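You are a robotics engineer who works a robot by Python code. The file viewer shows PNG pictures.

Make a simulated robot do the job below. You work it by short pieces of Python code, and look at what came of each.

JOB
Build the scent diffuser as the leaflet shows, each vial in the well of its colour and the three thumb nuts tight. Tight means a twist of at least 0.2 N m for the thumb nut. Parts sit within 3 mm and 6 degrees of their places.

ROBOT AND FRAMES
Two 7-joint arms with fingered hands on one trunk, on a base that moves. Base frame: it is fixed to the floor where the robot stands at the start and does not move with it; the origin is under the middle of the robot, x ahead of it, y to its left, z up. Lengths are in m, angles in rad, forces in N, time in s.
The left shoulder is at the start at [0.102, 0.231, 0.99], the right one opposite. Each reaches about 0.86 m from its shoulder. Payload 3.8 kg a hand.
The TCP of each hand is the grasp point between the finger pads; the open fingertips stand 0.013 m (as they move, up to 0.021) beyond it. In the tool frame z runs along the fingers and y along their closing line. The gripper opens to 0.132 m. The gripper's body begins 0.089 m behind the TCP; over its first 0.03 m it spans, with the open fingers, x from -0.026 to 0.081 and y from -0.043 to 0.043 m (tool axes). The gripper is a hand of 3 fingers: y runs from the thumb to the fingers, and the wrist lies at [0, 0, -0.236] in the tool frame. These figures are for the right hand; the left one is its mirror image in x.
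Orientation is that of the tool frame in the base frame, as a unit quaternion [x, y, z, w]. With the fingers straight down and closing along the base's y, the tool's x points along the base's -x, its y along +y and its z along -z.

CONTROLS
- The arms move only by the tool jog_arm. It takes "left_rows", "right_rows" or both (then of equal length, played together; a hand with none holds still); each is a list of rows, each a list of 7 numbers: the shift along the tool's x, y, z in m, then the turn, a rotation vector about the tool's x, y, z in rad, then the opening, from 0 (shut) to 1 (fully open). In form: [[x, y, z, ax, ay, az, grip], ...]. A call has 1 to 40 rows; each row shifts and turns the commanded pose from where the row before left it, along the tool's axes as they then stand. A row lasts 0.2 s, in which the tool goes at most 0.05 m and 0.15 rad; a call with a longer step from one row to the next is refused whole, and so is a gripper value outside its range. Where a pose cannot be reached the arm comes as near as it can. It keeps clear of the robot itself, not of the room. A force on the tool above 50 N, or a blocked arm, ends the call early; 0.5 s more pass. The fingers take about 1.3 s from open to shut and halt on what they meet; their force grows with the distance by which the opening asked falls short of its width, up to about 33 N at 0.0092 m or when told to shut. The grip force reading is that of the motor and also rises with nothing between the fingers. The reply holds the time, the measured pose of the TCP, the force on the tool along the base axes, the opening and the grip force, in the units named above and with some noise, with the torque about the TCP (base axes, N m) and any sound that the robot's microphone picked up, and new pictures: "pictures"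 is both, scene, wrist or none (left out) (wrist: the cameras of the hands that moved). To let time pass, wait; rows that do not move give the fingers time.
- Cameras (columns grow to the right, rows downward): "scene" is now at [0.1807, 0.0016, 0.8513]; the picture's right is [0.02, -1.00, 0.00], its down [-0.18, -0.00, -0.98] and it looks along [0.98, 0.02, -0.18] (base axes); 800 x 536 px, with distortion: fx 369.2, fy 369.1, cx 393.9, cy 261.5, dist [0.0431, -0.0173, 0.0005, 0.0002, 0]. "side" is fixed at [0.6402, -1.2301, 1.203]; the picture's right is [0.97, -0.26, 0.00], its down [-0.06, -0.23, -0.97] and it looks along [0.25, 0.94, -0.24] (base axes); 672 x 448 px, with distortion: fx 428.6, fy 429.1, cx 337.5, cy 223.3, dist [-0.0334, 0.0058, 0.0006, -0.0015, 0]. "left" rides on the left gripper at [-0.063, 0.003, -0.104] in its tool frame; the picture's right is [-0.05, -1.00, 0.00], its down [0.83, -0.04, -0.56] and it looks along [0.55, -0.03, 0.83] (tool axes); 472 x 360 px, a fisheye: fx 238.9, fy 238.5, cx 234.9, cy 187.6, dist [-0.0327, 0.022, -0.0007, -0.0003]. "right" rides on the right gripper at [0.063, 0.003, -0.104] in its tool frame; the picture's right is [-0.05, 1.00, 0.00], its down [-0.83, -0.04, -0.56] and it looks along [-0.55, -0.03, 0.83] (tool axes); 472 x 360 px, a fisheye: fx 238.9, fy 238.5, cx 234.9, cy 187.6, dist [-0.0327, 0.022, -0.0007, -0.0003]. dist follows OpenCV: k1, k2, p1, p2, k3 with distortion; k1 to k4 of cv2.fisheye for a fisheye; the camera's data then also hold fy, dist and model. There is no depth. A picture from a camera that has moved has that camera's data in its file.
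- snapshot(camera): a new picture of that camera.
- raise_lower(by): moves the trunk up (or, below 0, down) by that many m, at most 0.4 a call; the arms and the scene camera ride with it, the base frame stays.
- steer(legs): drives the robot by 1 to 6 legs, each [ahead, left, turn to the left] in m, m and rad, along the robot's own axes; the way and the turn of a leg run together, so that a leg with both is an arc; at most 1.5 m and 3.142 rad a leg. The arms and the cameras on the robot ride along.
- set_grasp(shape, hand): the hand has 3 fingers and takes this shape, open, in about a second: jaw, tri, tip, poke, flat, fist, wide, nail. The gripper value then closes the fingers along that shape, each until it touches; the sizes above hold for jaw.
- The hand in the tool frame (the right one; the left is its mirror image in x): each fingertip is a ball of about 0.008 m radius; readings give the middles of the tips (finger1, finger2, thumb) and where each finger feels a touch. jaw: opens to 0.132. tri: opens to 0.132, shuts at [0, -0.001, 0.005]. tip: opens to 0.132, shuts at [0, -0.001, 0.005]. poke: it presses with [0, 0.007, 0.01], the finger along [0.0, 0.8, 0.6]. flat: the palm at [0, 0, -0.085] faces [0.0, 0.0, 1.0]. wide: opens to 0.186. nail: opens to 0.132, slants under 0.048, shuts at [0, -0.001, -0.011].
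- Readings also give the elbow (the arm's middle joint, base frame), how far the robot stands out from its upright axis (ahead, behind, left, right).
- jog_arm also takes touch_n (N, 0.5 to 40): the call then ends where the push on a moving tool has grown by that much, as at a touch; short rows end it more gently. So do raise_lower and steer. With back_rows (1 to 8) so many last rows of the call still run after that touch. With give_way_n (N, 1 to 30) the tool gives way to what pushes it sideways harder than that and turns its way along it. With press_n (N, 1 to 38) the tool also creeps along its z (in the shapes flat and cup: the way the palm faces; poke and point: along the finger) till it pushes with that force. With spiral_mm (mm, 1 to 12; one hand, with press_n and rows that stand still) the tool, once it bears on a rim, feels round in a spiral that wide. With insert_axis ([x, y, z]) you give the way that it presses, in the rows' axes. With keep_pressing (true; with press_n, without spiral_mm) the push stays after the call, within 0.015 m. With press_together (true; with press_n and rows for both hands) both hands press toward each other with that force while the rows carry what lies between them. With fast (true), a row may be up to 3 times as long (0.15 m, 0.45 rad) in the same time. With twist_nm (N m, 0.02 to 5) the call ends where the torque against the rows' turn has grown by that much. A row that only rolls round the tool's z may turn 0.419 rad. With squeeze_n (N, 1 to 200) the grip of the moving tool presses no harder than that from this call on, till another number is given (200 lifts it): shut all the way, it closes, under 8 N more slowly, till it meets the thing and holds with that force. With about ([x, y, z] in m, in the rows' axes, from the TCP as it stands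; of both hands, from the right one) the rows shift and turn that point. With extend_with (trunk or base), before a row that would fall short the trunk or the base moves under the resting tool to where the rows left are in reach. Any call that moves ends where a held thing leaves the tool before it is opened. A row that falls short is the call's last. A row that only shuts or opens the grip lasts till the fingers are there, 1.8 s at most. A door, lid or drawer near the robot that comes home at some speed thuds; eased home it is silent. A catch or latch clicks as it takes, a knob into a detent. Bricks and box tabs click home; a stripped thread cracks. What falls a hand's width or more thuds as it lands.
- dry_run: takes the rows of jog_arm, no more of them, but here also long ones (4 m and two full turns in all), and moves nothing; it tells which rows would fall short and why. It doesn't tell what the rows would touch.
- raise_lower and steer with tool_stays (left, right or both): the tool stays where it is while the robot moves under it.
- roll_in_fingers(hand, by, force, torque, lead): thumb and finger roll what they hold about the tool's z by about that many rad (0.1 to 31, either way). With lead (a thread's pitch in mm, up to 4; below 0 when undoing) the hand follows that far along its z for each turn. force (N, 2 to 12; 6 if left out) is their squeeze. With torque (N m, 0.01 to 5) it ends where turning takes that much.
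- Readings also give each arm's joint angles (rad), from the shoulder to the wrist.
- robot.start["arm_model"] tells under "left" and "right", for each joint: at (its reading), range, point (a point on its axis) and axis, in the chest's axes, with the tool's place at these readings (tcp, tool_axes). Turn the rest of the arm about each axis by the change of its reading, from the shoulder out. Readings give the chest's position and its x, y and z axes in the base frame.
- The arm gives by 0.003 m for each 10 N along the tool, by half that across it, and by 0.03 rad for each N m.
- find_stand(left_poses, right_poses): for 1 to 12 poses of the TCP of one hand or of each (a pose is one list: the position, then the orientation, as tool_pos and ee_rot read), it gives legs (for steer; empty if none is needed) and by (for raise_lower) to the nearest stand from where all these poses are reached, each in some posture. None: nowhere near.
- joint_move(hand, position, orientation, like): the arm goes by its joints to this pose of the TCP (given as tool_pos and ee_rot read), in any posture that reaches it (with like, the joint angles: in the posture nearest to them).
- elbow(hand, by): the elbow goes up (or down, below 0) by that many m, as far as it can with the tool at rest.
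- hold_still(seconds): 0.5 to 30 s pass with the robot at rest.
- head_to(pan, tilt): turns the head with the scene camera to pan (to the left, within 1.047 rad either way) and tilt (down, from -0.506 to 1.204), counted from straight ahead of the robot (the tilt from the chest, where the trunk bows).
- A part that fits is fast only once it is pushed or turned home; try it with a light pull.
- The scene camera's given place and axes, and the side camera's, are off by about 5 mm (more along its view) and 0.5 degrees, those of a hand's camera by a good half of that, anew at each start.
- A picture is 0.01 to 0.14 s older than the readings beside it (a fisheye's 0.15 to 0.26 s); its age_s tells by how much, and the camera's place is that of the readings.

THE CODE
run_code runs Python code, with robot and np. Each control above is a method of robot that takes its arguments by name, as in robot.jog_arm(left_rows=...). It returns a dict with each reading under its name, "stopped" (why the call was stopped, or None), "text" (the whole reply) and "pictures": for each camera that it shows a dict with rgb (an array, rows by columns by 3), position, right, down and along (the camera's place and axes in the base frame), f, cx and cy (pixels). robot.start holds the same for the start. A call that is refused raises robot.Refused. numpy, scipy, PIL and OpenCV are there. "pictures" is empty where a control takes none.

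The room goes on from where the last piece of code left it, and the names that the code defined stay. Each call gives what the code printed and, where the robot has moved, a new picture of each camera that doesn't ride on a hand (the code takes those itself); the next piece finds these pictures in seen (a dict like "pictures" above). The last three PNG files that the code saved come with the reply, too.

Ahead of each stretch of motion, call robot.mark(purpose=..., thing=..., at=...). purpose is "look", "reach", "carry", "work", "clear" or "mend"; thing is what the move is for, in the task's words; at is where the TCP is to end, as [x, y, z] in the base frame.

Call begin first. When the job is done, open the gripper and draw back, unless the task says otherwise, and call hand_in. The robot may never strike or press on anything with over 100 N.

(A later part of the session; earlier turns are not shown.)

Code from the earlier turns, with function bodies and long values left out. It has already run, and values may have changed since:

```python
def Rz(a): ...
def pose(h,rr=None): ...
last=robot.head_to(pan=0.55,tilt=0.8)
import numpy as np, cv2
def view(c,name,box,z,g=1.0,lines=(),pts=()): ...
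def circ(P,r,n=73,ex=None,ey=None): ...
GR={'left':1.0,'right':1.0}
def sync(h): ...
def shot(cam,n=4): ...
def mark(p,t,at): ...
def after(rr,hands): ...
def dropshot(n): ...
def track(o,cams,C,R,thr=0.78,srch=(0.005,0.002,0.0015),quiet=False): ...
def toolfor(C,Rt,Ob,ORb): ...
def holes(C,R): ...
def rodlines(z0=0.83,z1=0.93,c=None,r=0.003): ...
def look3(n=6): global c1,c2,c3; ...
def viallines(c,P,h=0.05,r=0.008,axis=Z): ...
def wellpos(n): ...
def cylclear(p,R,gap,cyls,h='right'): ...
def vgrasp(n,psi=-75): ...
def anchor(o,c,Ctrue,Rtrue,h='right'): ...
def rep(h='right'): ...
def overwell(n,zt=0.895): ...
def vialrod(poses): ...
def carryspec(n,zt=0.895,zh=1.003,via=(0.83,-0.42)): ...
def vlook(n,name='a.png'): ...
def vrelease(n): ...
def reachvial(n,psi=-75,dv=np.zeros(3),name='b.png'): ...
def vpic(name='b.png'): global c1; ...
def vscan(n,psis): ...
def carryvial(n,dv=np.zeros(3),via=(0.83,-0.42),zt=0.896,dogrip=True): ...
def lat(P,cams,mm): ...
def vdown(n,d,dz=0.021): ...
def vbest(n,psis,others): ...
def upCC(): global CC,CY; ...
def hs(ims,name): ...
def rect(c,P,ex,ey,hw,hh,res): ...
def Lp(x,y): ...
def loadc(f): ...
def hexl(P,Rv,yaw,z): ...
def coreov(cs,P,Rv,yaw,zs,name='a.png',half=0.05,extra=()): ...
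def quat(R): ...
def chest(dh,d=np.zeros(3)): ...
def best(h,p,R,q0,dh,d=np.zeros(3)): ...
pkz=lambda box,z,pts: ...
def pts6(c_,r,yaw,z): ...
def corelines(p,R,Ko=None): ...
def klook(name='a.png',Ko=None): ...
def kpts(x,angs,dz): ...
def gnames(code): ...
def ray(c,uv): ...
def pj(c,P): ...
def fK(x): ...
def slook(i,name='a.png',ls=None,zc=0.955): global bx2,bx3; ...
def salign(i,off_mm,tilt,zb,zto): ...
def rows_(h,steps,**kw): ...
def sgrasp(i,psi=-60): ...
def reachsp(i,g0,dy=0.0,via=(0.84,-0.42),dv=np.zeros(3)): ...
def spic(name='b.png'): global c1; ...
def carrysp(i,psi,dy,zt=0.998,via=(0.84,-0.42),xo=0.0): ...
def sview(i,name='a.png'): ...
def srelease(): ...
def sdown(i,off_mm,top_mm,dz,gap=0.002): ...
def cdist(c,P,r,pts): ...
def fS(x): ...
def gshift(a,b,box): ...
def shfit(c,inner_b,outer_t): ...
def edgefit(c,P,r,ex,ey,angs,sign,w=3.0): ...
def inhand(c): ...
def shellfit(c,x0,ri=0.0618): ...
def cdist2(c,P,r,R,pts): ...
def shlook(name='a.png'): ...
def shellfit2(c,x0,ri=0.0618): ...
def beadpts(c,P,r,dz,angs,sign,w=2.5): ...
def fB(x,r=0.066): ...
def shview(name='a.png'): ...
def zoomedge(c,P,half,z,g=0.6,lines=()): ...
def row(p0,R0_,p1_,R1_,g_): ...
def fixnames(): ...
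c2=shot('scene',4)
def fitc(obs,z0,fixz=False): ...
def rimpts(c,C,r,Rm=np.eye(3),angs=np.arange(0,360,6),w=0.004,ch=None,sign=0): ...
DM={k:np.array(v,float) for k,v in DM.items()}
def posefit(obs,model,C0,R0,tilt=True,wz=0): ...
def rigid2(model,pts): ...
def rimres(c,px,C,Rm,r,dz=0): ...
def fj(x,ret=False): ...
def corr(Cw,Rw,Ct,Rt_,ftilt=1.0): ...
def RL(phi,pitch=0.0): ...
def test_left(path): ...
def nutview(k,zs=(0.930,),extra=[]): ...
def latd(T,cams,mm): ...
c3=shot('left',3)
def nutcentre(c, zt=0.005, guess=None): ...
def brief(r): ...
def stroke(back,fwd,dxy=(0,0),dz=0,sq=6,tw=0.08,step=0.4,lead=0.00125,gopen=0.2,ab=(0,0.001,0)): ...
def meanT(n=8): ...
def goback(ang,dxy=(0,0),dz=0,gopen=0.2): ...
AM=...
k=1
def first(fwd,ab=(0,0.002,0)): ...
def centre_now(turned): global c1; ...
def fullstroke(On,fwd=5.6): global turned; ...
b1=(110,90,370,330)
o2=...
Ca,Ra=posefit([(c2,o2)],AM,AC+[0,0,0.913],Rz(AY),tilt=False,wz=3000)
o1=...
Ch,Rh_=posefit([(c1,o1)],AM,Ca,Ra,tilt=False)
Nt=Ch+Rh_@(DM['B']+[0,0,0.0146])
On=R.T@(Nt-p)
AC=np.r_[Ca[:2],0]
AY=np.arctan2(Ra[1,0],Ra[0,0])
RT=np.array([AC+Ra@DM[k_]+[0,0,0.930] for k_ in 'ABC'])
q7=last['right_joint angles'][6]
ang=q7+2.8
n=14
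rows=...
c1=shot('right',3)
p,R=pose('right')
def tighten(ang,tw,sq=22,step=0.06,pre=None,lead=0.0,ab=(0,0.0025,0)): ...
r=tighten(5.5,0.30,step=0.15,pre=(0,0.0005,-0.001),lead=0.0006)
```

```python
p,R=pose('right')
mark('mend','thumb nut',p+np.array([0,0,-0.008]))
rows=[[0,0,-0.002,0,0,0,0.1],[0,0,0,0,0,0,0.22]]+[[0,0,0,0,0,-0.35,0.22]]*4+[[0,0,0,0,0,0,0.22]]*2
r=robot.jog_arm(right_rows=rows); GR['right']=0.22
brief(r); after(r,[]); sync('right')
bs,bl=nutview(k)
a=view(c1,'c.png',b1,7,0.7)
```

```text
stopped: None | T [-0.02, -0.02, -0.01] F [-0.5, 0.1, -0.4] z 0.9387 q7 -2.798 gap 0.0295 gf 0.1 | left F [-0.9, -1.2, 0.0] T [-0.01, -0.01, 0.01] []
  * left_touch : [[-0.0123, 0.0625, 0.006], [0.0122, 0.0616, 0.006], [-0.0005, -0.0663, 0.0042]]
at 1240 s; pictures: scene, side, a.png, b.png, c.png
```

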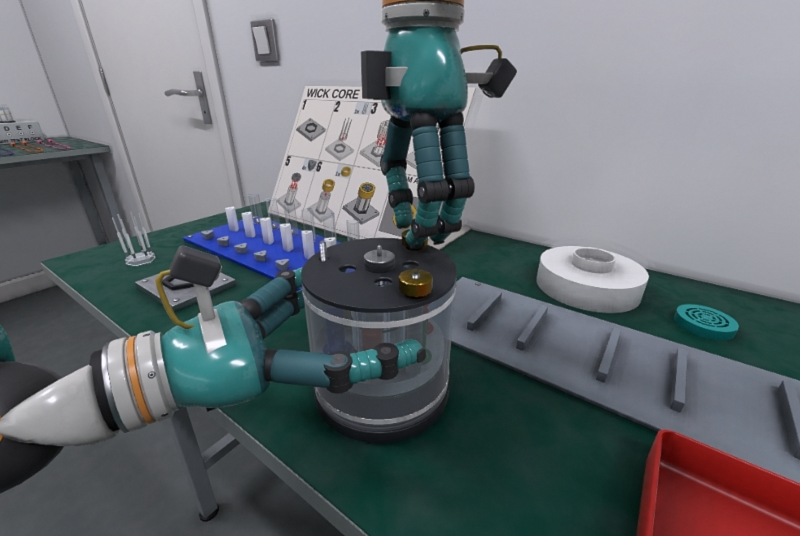

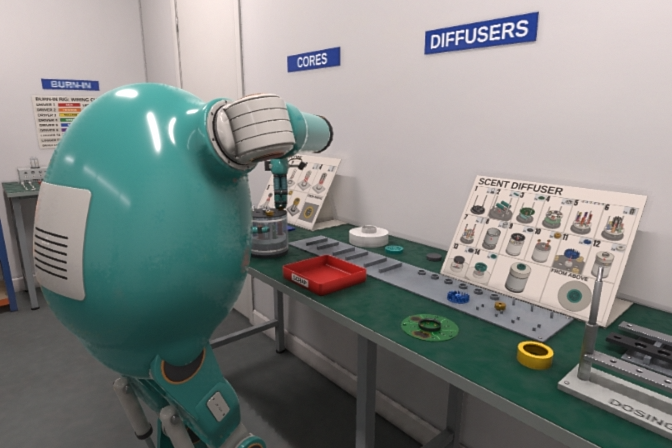

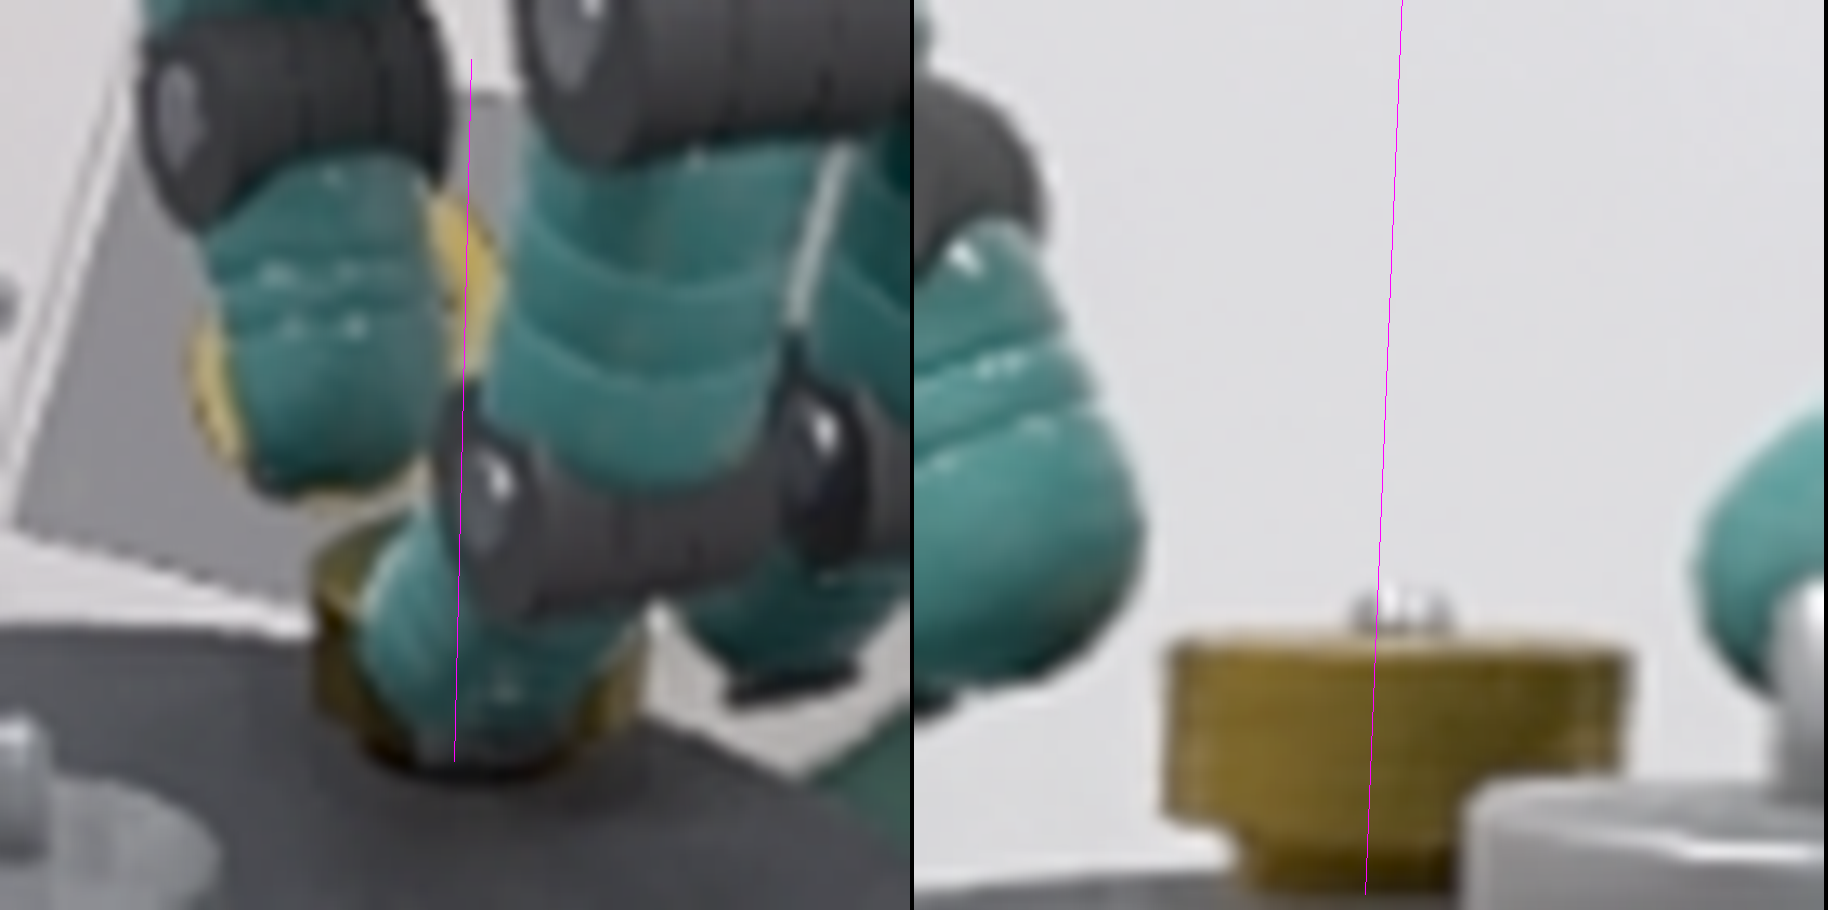

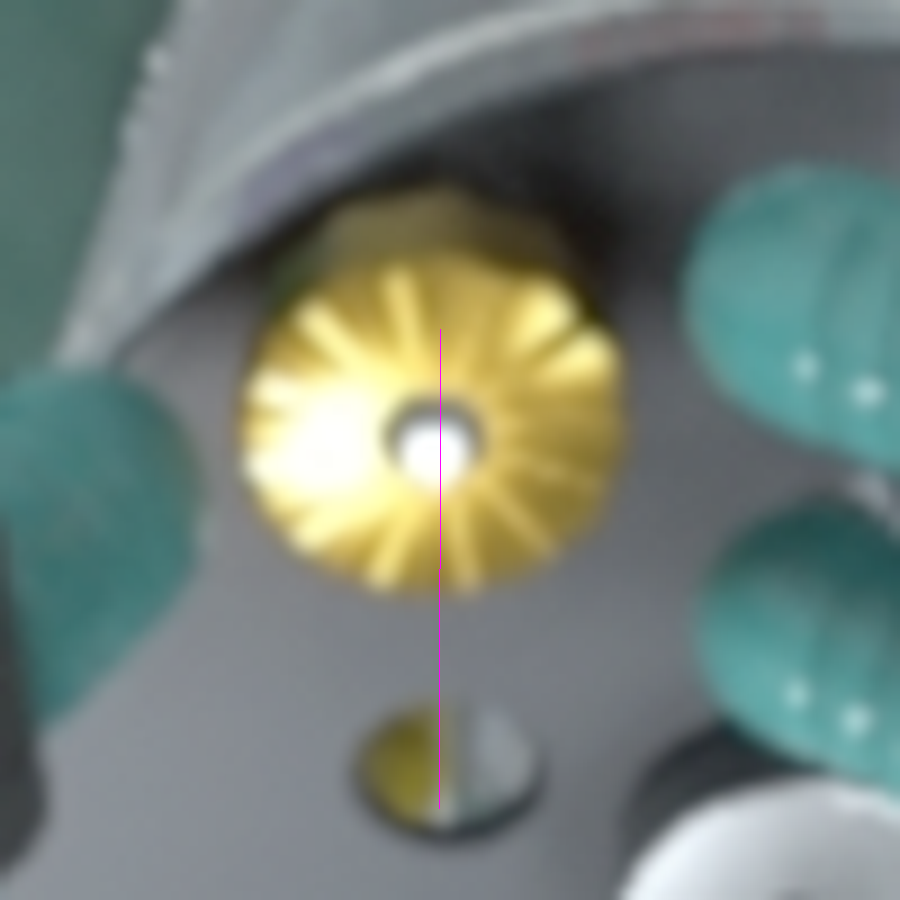

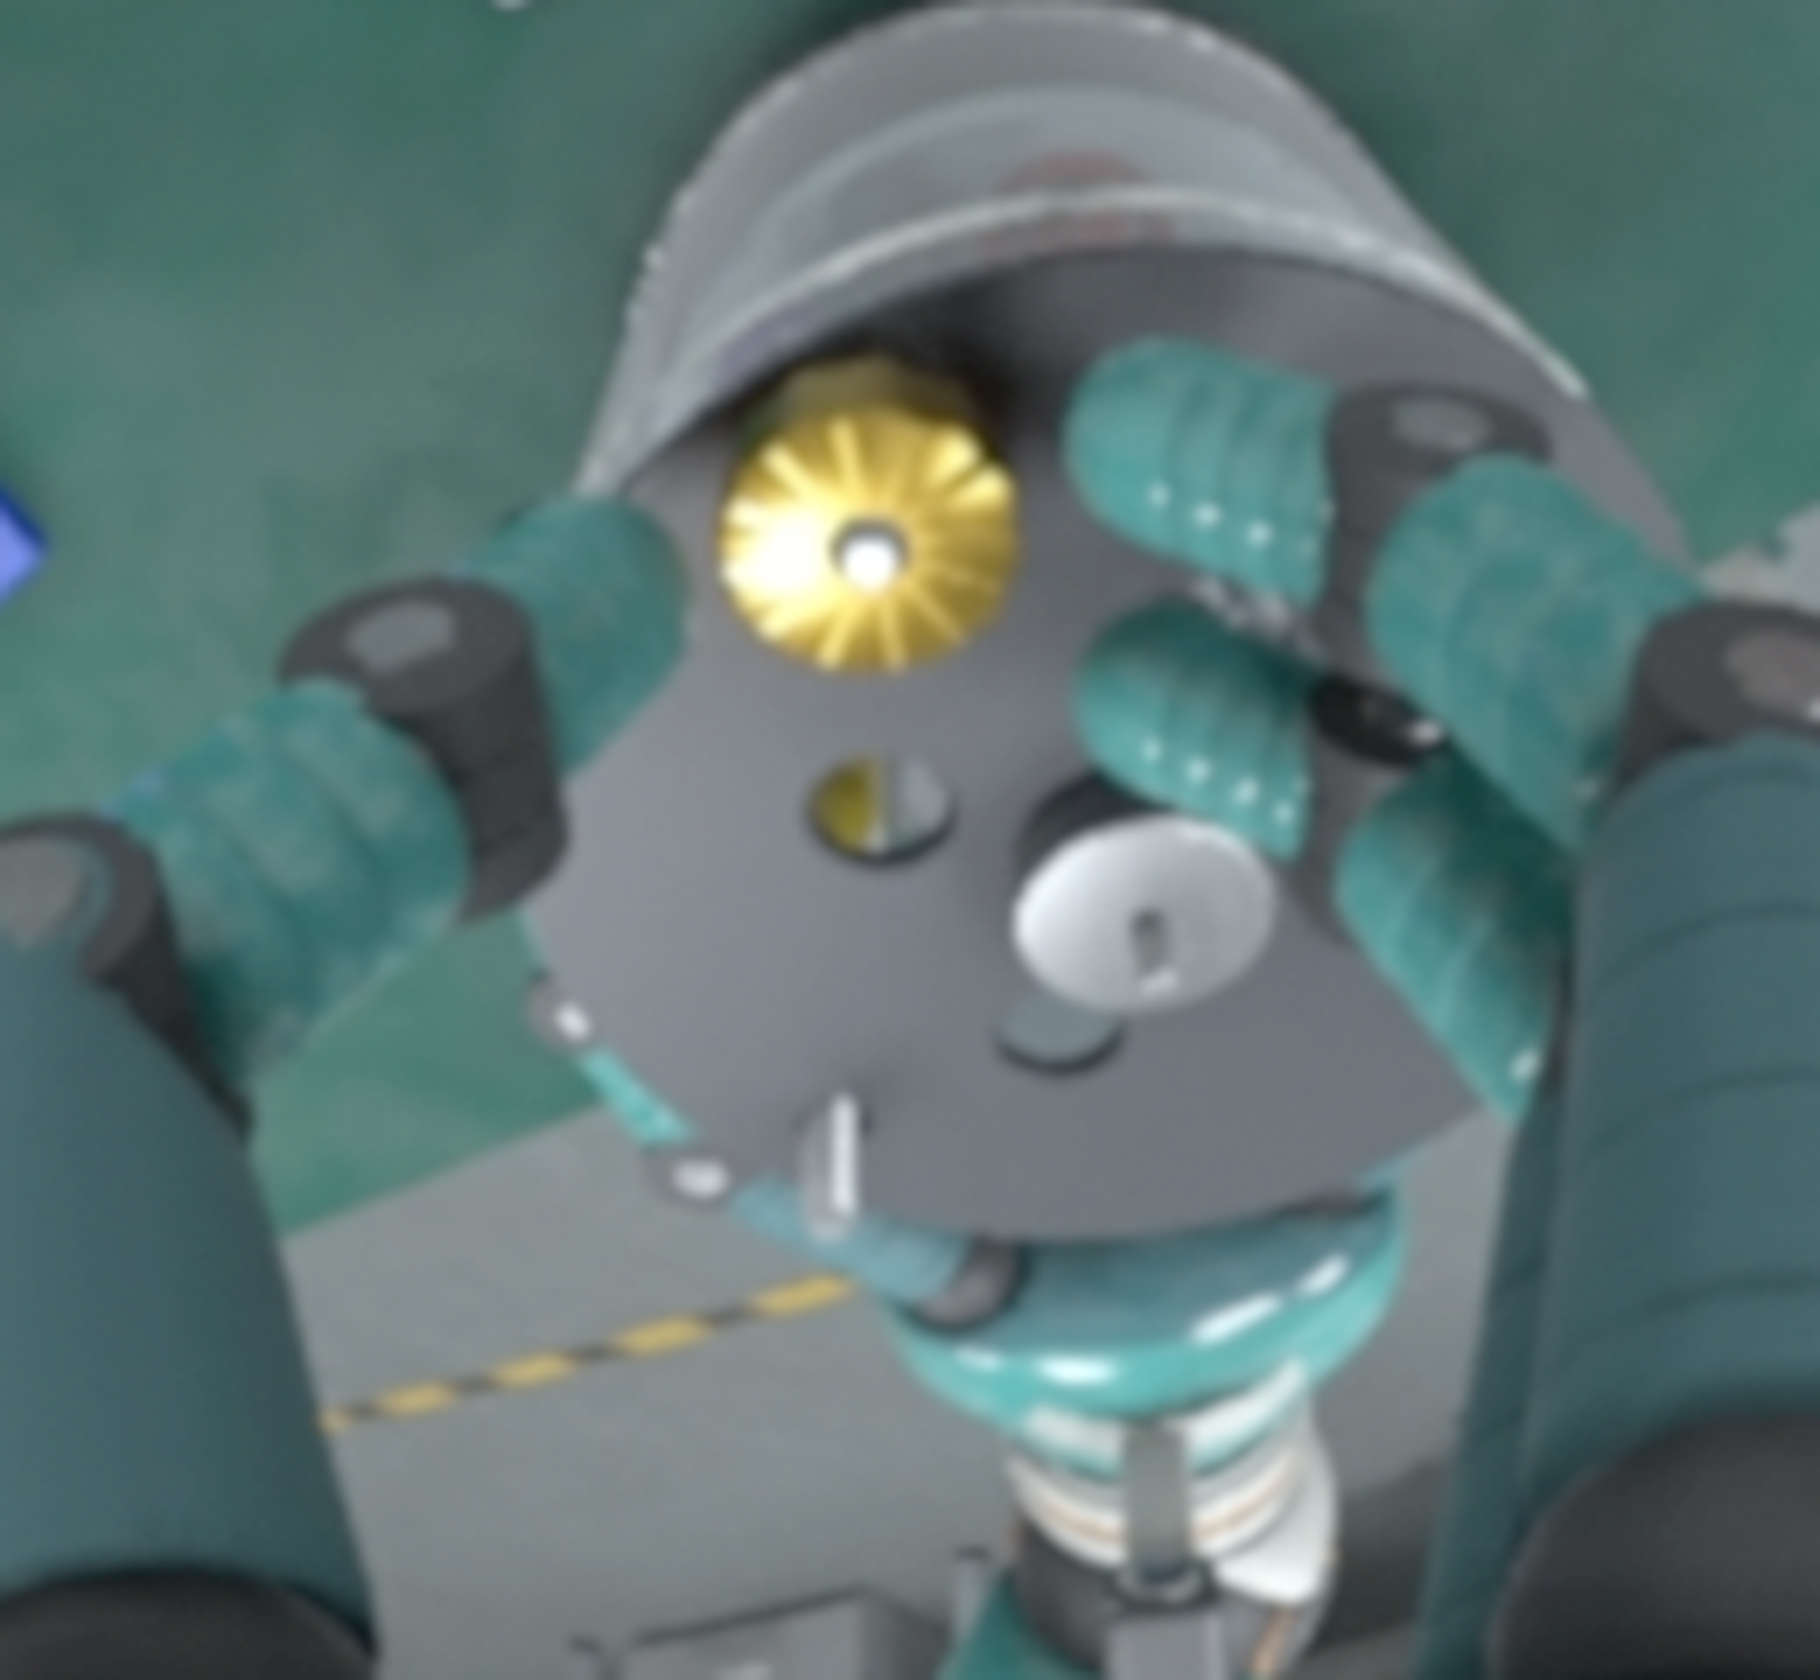

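```python
o1=dict(zip(['A','B','s','m','v1','v2'],pkz(b1,7,[(828,1225),(870,562),(1157,983),(1145,915),(1060,1030),(882,808)])))
Ch,Rh_=posefit([(c1,o1)],AM,Ca,Ra,tilt=False)
p,R=pose('right')
Nt=Ch+Rh_@(DM['B']+[0,0,0.0140])
On=R.T@(Nt-p); print(On)
rows=[[On[0],On[1]-0.002,0.002,0,0,0,0.2]]+[[0,0,0.002,0,0,0,0.2]]*7
r=robot.jog_arm(right_rows=rows,touch_n=3); GR['right']=0.2
brief(r); after(r,[]); sync('right')
print(last['right_fingertips'],p[2]-pose('right')[0][2])
bs,bl=nutview(k)
print(nutcentre(c1,0.001))
```

```text
C [ 0.7348 -0.2365  0.9136] rot deg (u,v,z) [ 0.    0.   -0.81] res [ 0.1  0.  -0.1  0.1  0.2 -0.1  0.2  0.3 -0.3 -0.2 -0.1 -0.2]
[-0.0015 -0.0007  0.0111]
stopped: None | T [-0.04, -0.02, -0.02] F [-0.4, -0.4, 8.6] z 0.9274 q7 -2.808 gap 0.0278 gf 0.1 | left F [-0.9, -0.7, -0.3] T [-0.01, -0.03, -0.02] []
  * left_touch : [[-0.0116, 0.0616, 0.0058], [0.0118, 0.062, 0.0048], [0.0003, -0.0648, 0.0039]]
  * right_touch : [[0.0115, 0.0196, 0.0139], [-0.0106, 0.0197, 0.0135], [-0.0041, -0.025, 0.0141]]
[[0.012, 0.0202, 0.005], [-0.0117, 0.0208, 0.0051], [0.0001, -0.0232, 0.0041]] 0.011299999999999977
(array([0.0017, 0.003 , 0.001 ]), array([237., 175.]), np.float64(80.20692516302287))
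at 1243 s; pictures: scene, side, a.png, b.png
```

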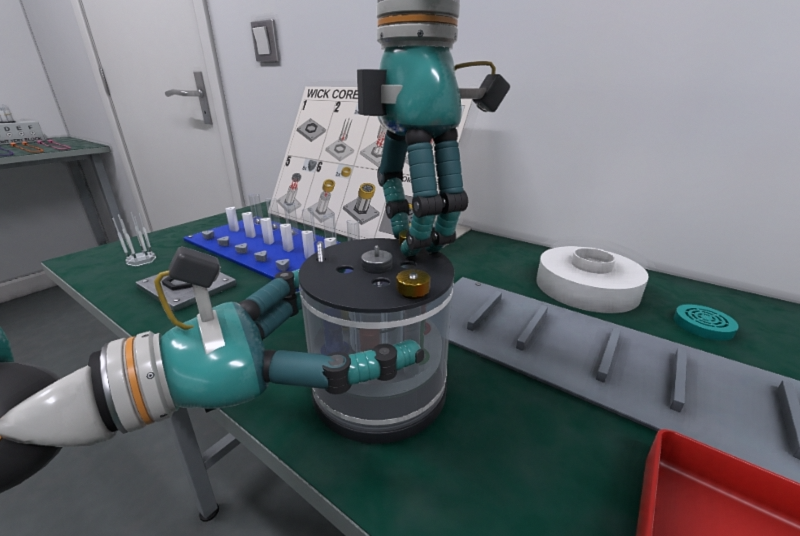

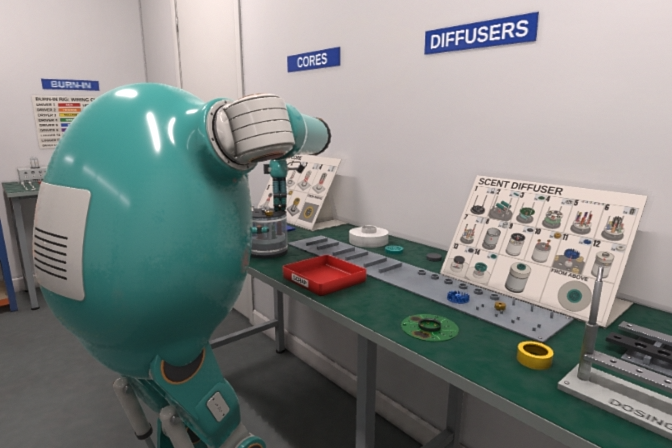

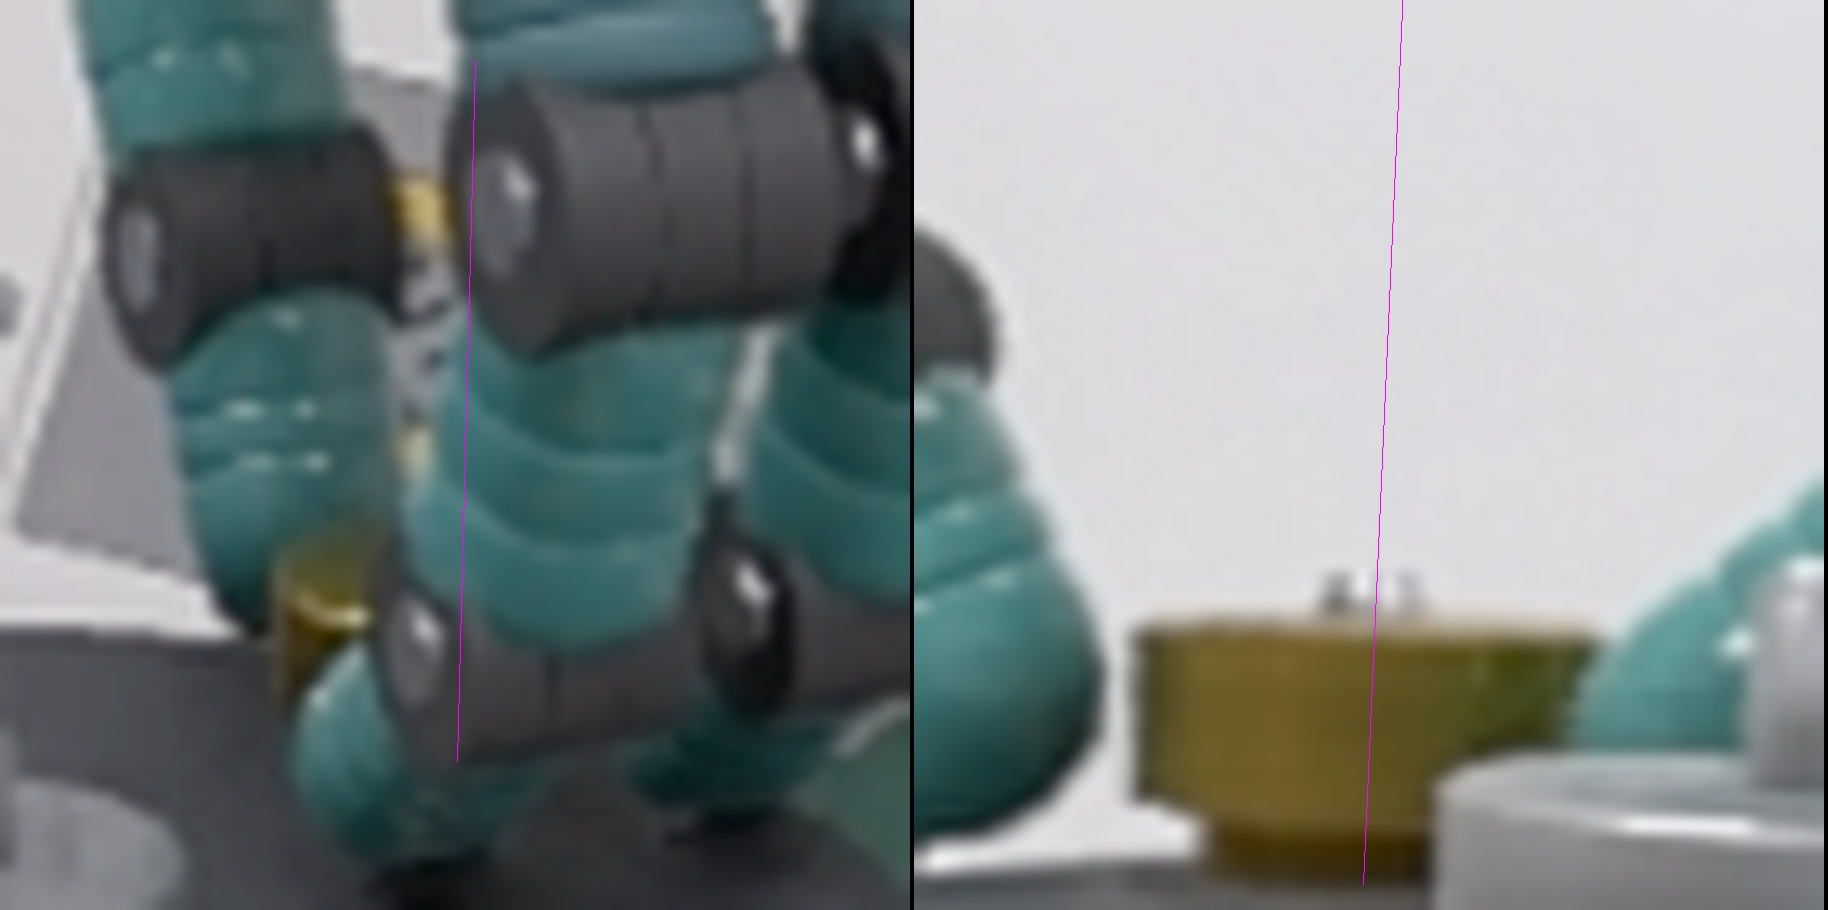

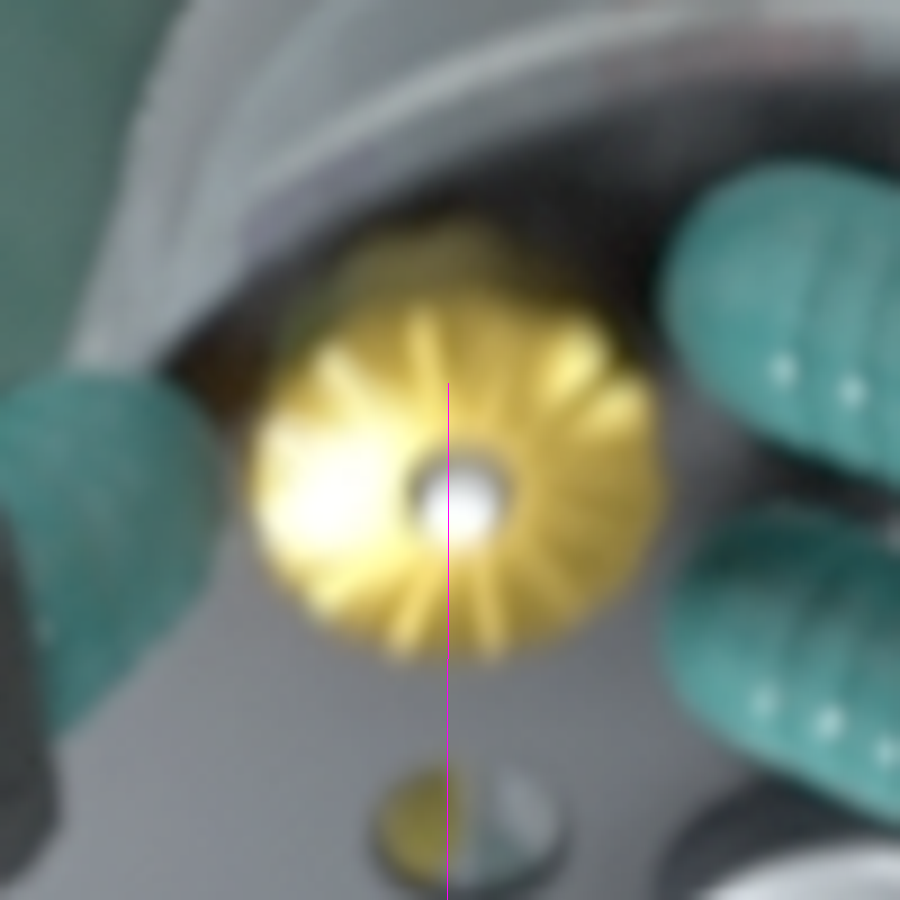

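```python
mark('work','thumb nut',RT[k])
r=tighten(0.9,0.30,sq=15,step=0.15,pre=(0.0005,0,-0.0012),ab=(0,0.002,0))
print(last['right_fingertips'])
bs,bl=nutview(k)
```

```text
stopped: None | T [0.05, -0.07, -0.02] F [4.3, -7.7, 18.7] z 0.934 q7 -1.913 gap 0.0099 gf 14.7 | left F [-4.5, 3.1, 0.2] T [-0.16, 0.05, 0.44] []
turned 0.8949999999999998
[[0.0122, -0.0067, -0.001], [-0.0123, 0.0148, 0.0047], [0.0, -0.0047, -0.0016]]
at 1248 s; pictures: scene, side, a.png, b.png
```

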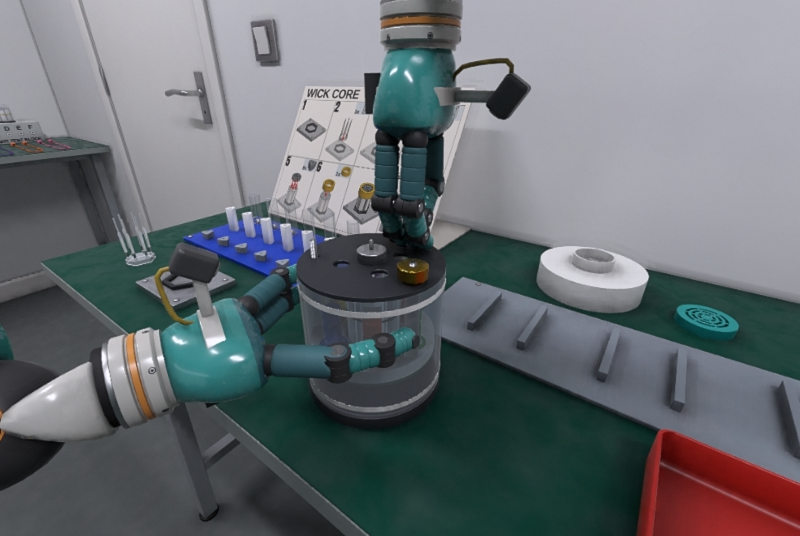

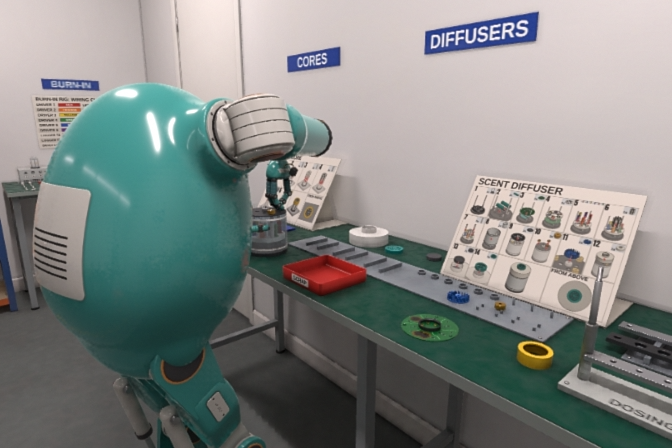

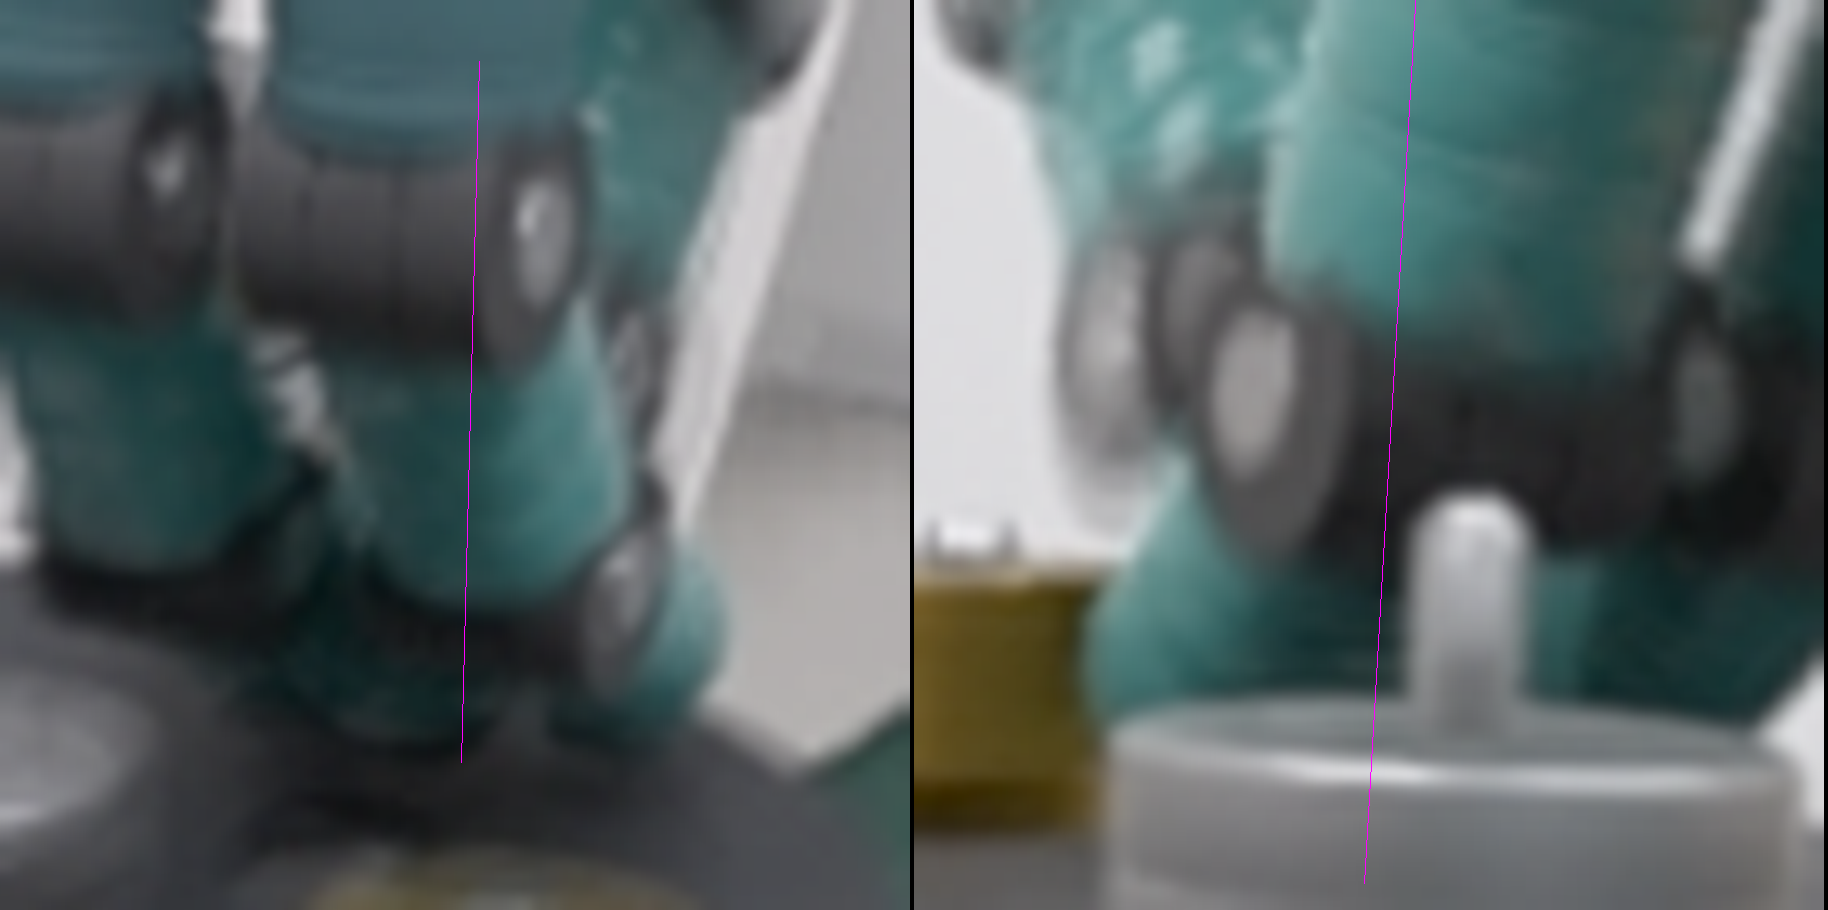

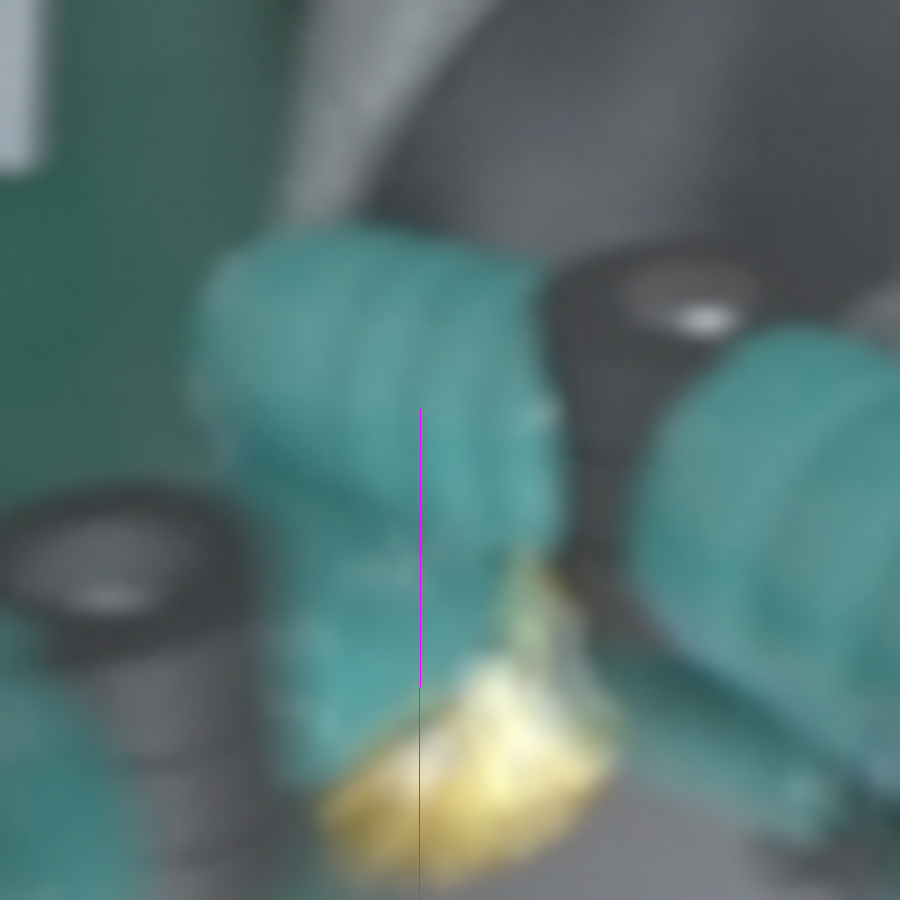

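```python
r=robot.hold_still(seconds=0.5)
print(r['text']); after(r,[])
look3()
ln=[circ(AC+[0,0,0.913],0.0647)]+[circ(q_,0.003) for q_ in RT]+[circ(AC+[0,0,0.7935],0.066)]
a=view(c2,'a.png',(270,190,480,450),6,0.7,lines=ln)
a=view(c3,'b.png',(0,0,472,360),3,0.7)
a=view(c1,'c.png',(0,0,472,360),3,0.7)
```

```text
clock: 1253.0
left_tool_pos: [0.7435, 0.1012, 0.8726]
left_ee_rot: [-0.02, 0.708, 0.013, 0.706]
left_force: [-10.8, -1.7, 0.1]
left_mean force: [-16.34, 0.06, 0.31]
left_wrist_torque: [-0.14, -0.12, -0.06]
left_finger_gap: 0.0695
left_finger_force: 0.1
left_shape: wide
left_fingertips: [[-0.0126, 0.0403, 0.005], [0.0123, 0.0402, 0.0054], [0.0009, -0.0466, 0.0038]]
left_joint angles: [1.126, 1.201, -1.976, 2.042, 1.724, 1.098, 0.958]
left_elbow: [0.3635, 0.2108, 1.1065]
right_tool_pos: [0.8158, 0.1191, 0.9273]
right_ee_rot: [0.884, -0.467, -0.001, 0.003]
right_force: [4.9, 1.2, 3.6]
right_mean force: [7.75, -2.82, 8.71]
right_wrist_torque: [-0.04, 0.23, 0.08]
right_finger_gap: 0.0001
right_finger_force: 15.1
right_shape: tip
right_fingertips: [[0.012, -0.0052, 0.0021], [-0.0122, -0.004, 0.0017], [-0.0002, 0.003, -0.0008]]
right_joint angles: [1.735, 0.073, -1.148, 0.846, 1.403, -1.614, -1.922]
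right_elbow: [0.8615, -0.1753, 1.1533]
trunk travel left (down, up): [-0.466, 0.015]
robot x, y, heading: [0.5253, -0.305, 0.717]
stands out: [0.55, 0.28, 0.576, 0.315]
chest position: [0.5199, -0.3098, 1.1711]
chest axes: [[0.7397, 0.6445, -0.1934], [-0.657, 0.7539, -0.0004], [0.1455, 0.1274, 0.9811]]
head pan, tilt: [0.368, 0.45]
at 1256 s; pictures: scene, side, a.png, b.png, c.png
```

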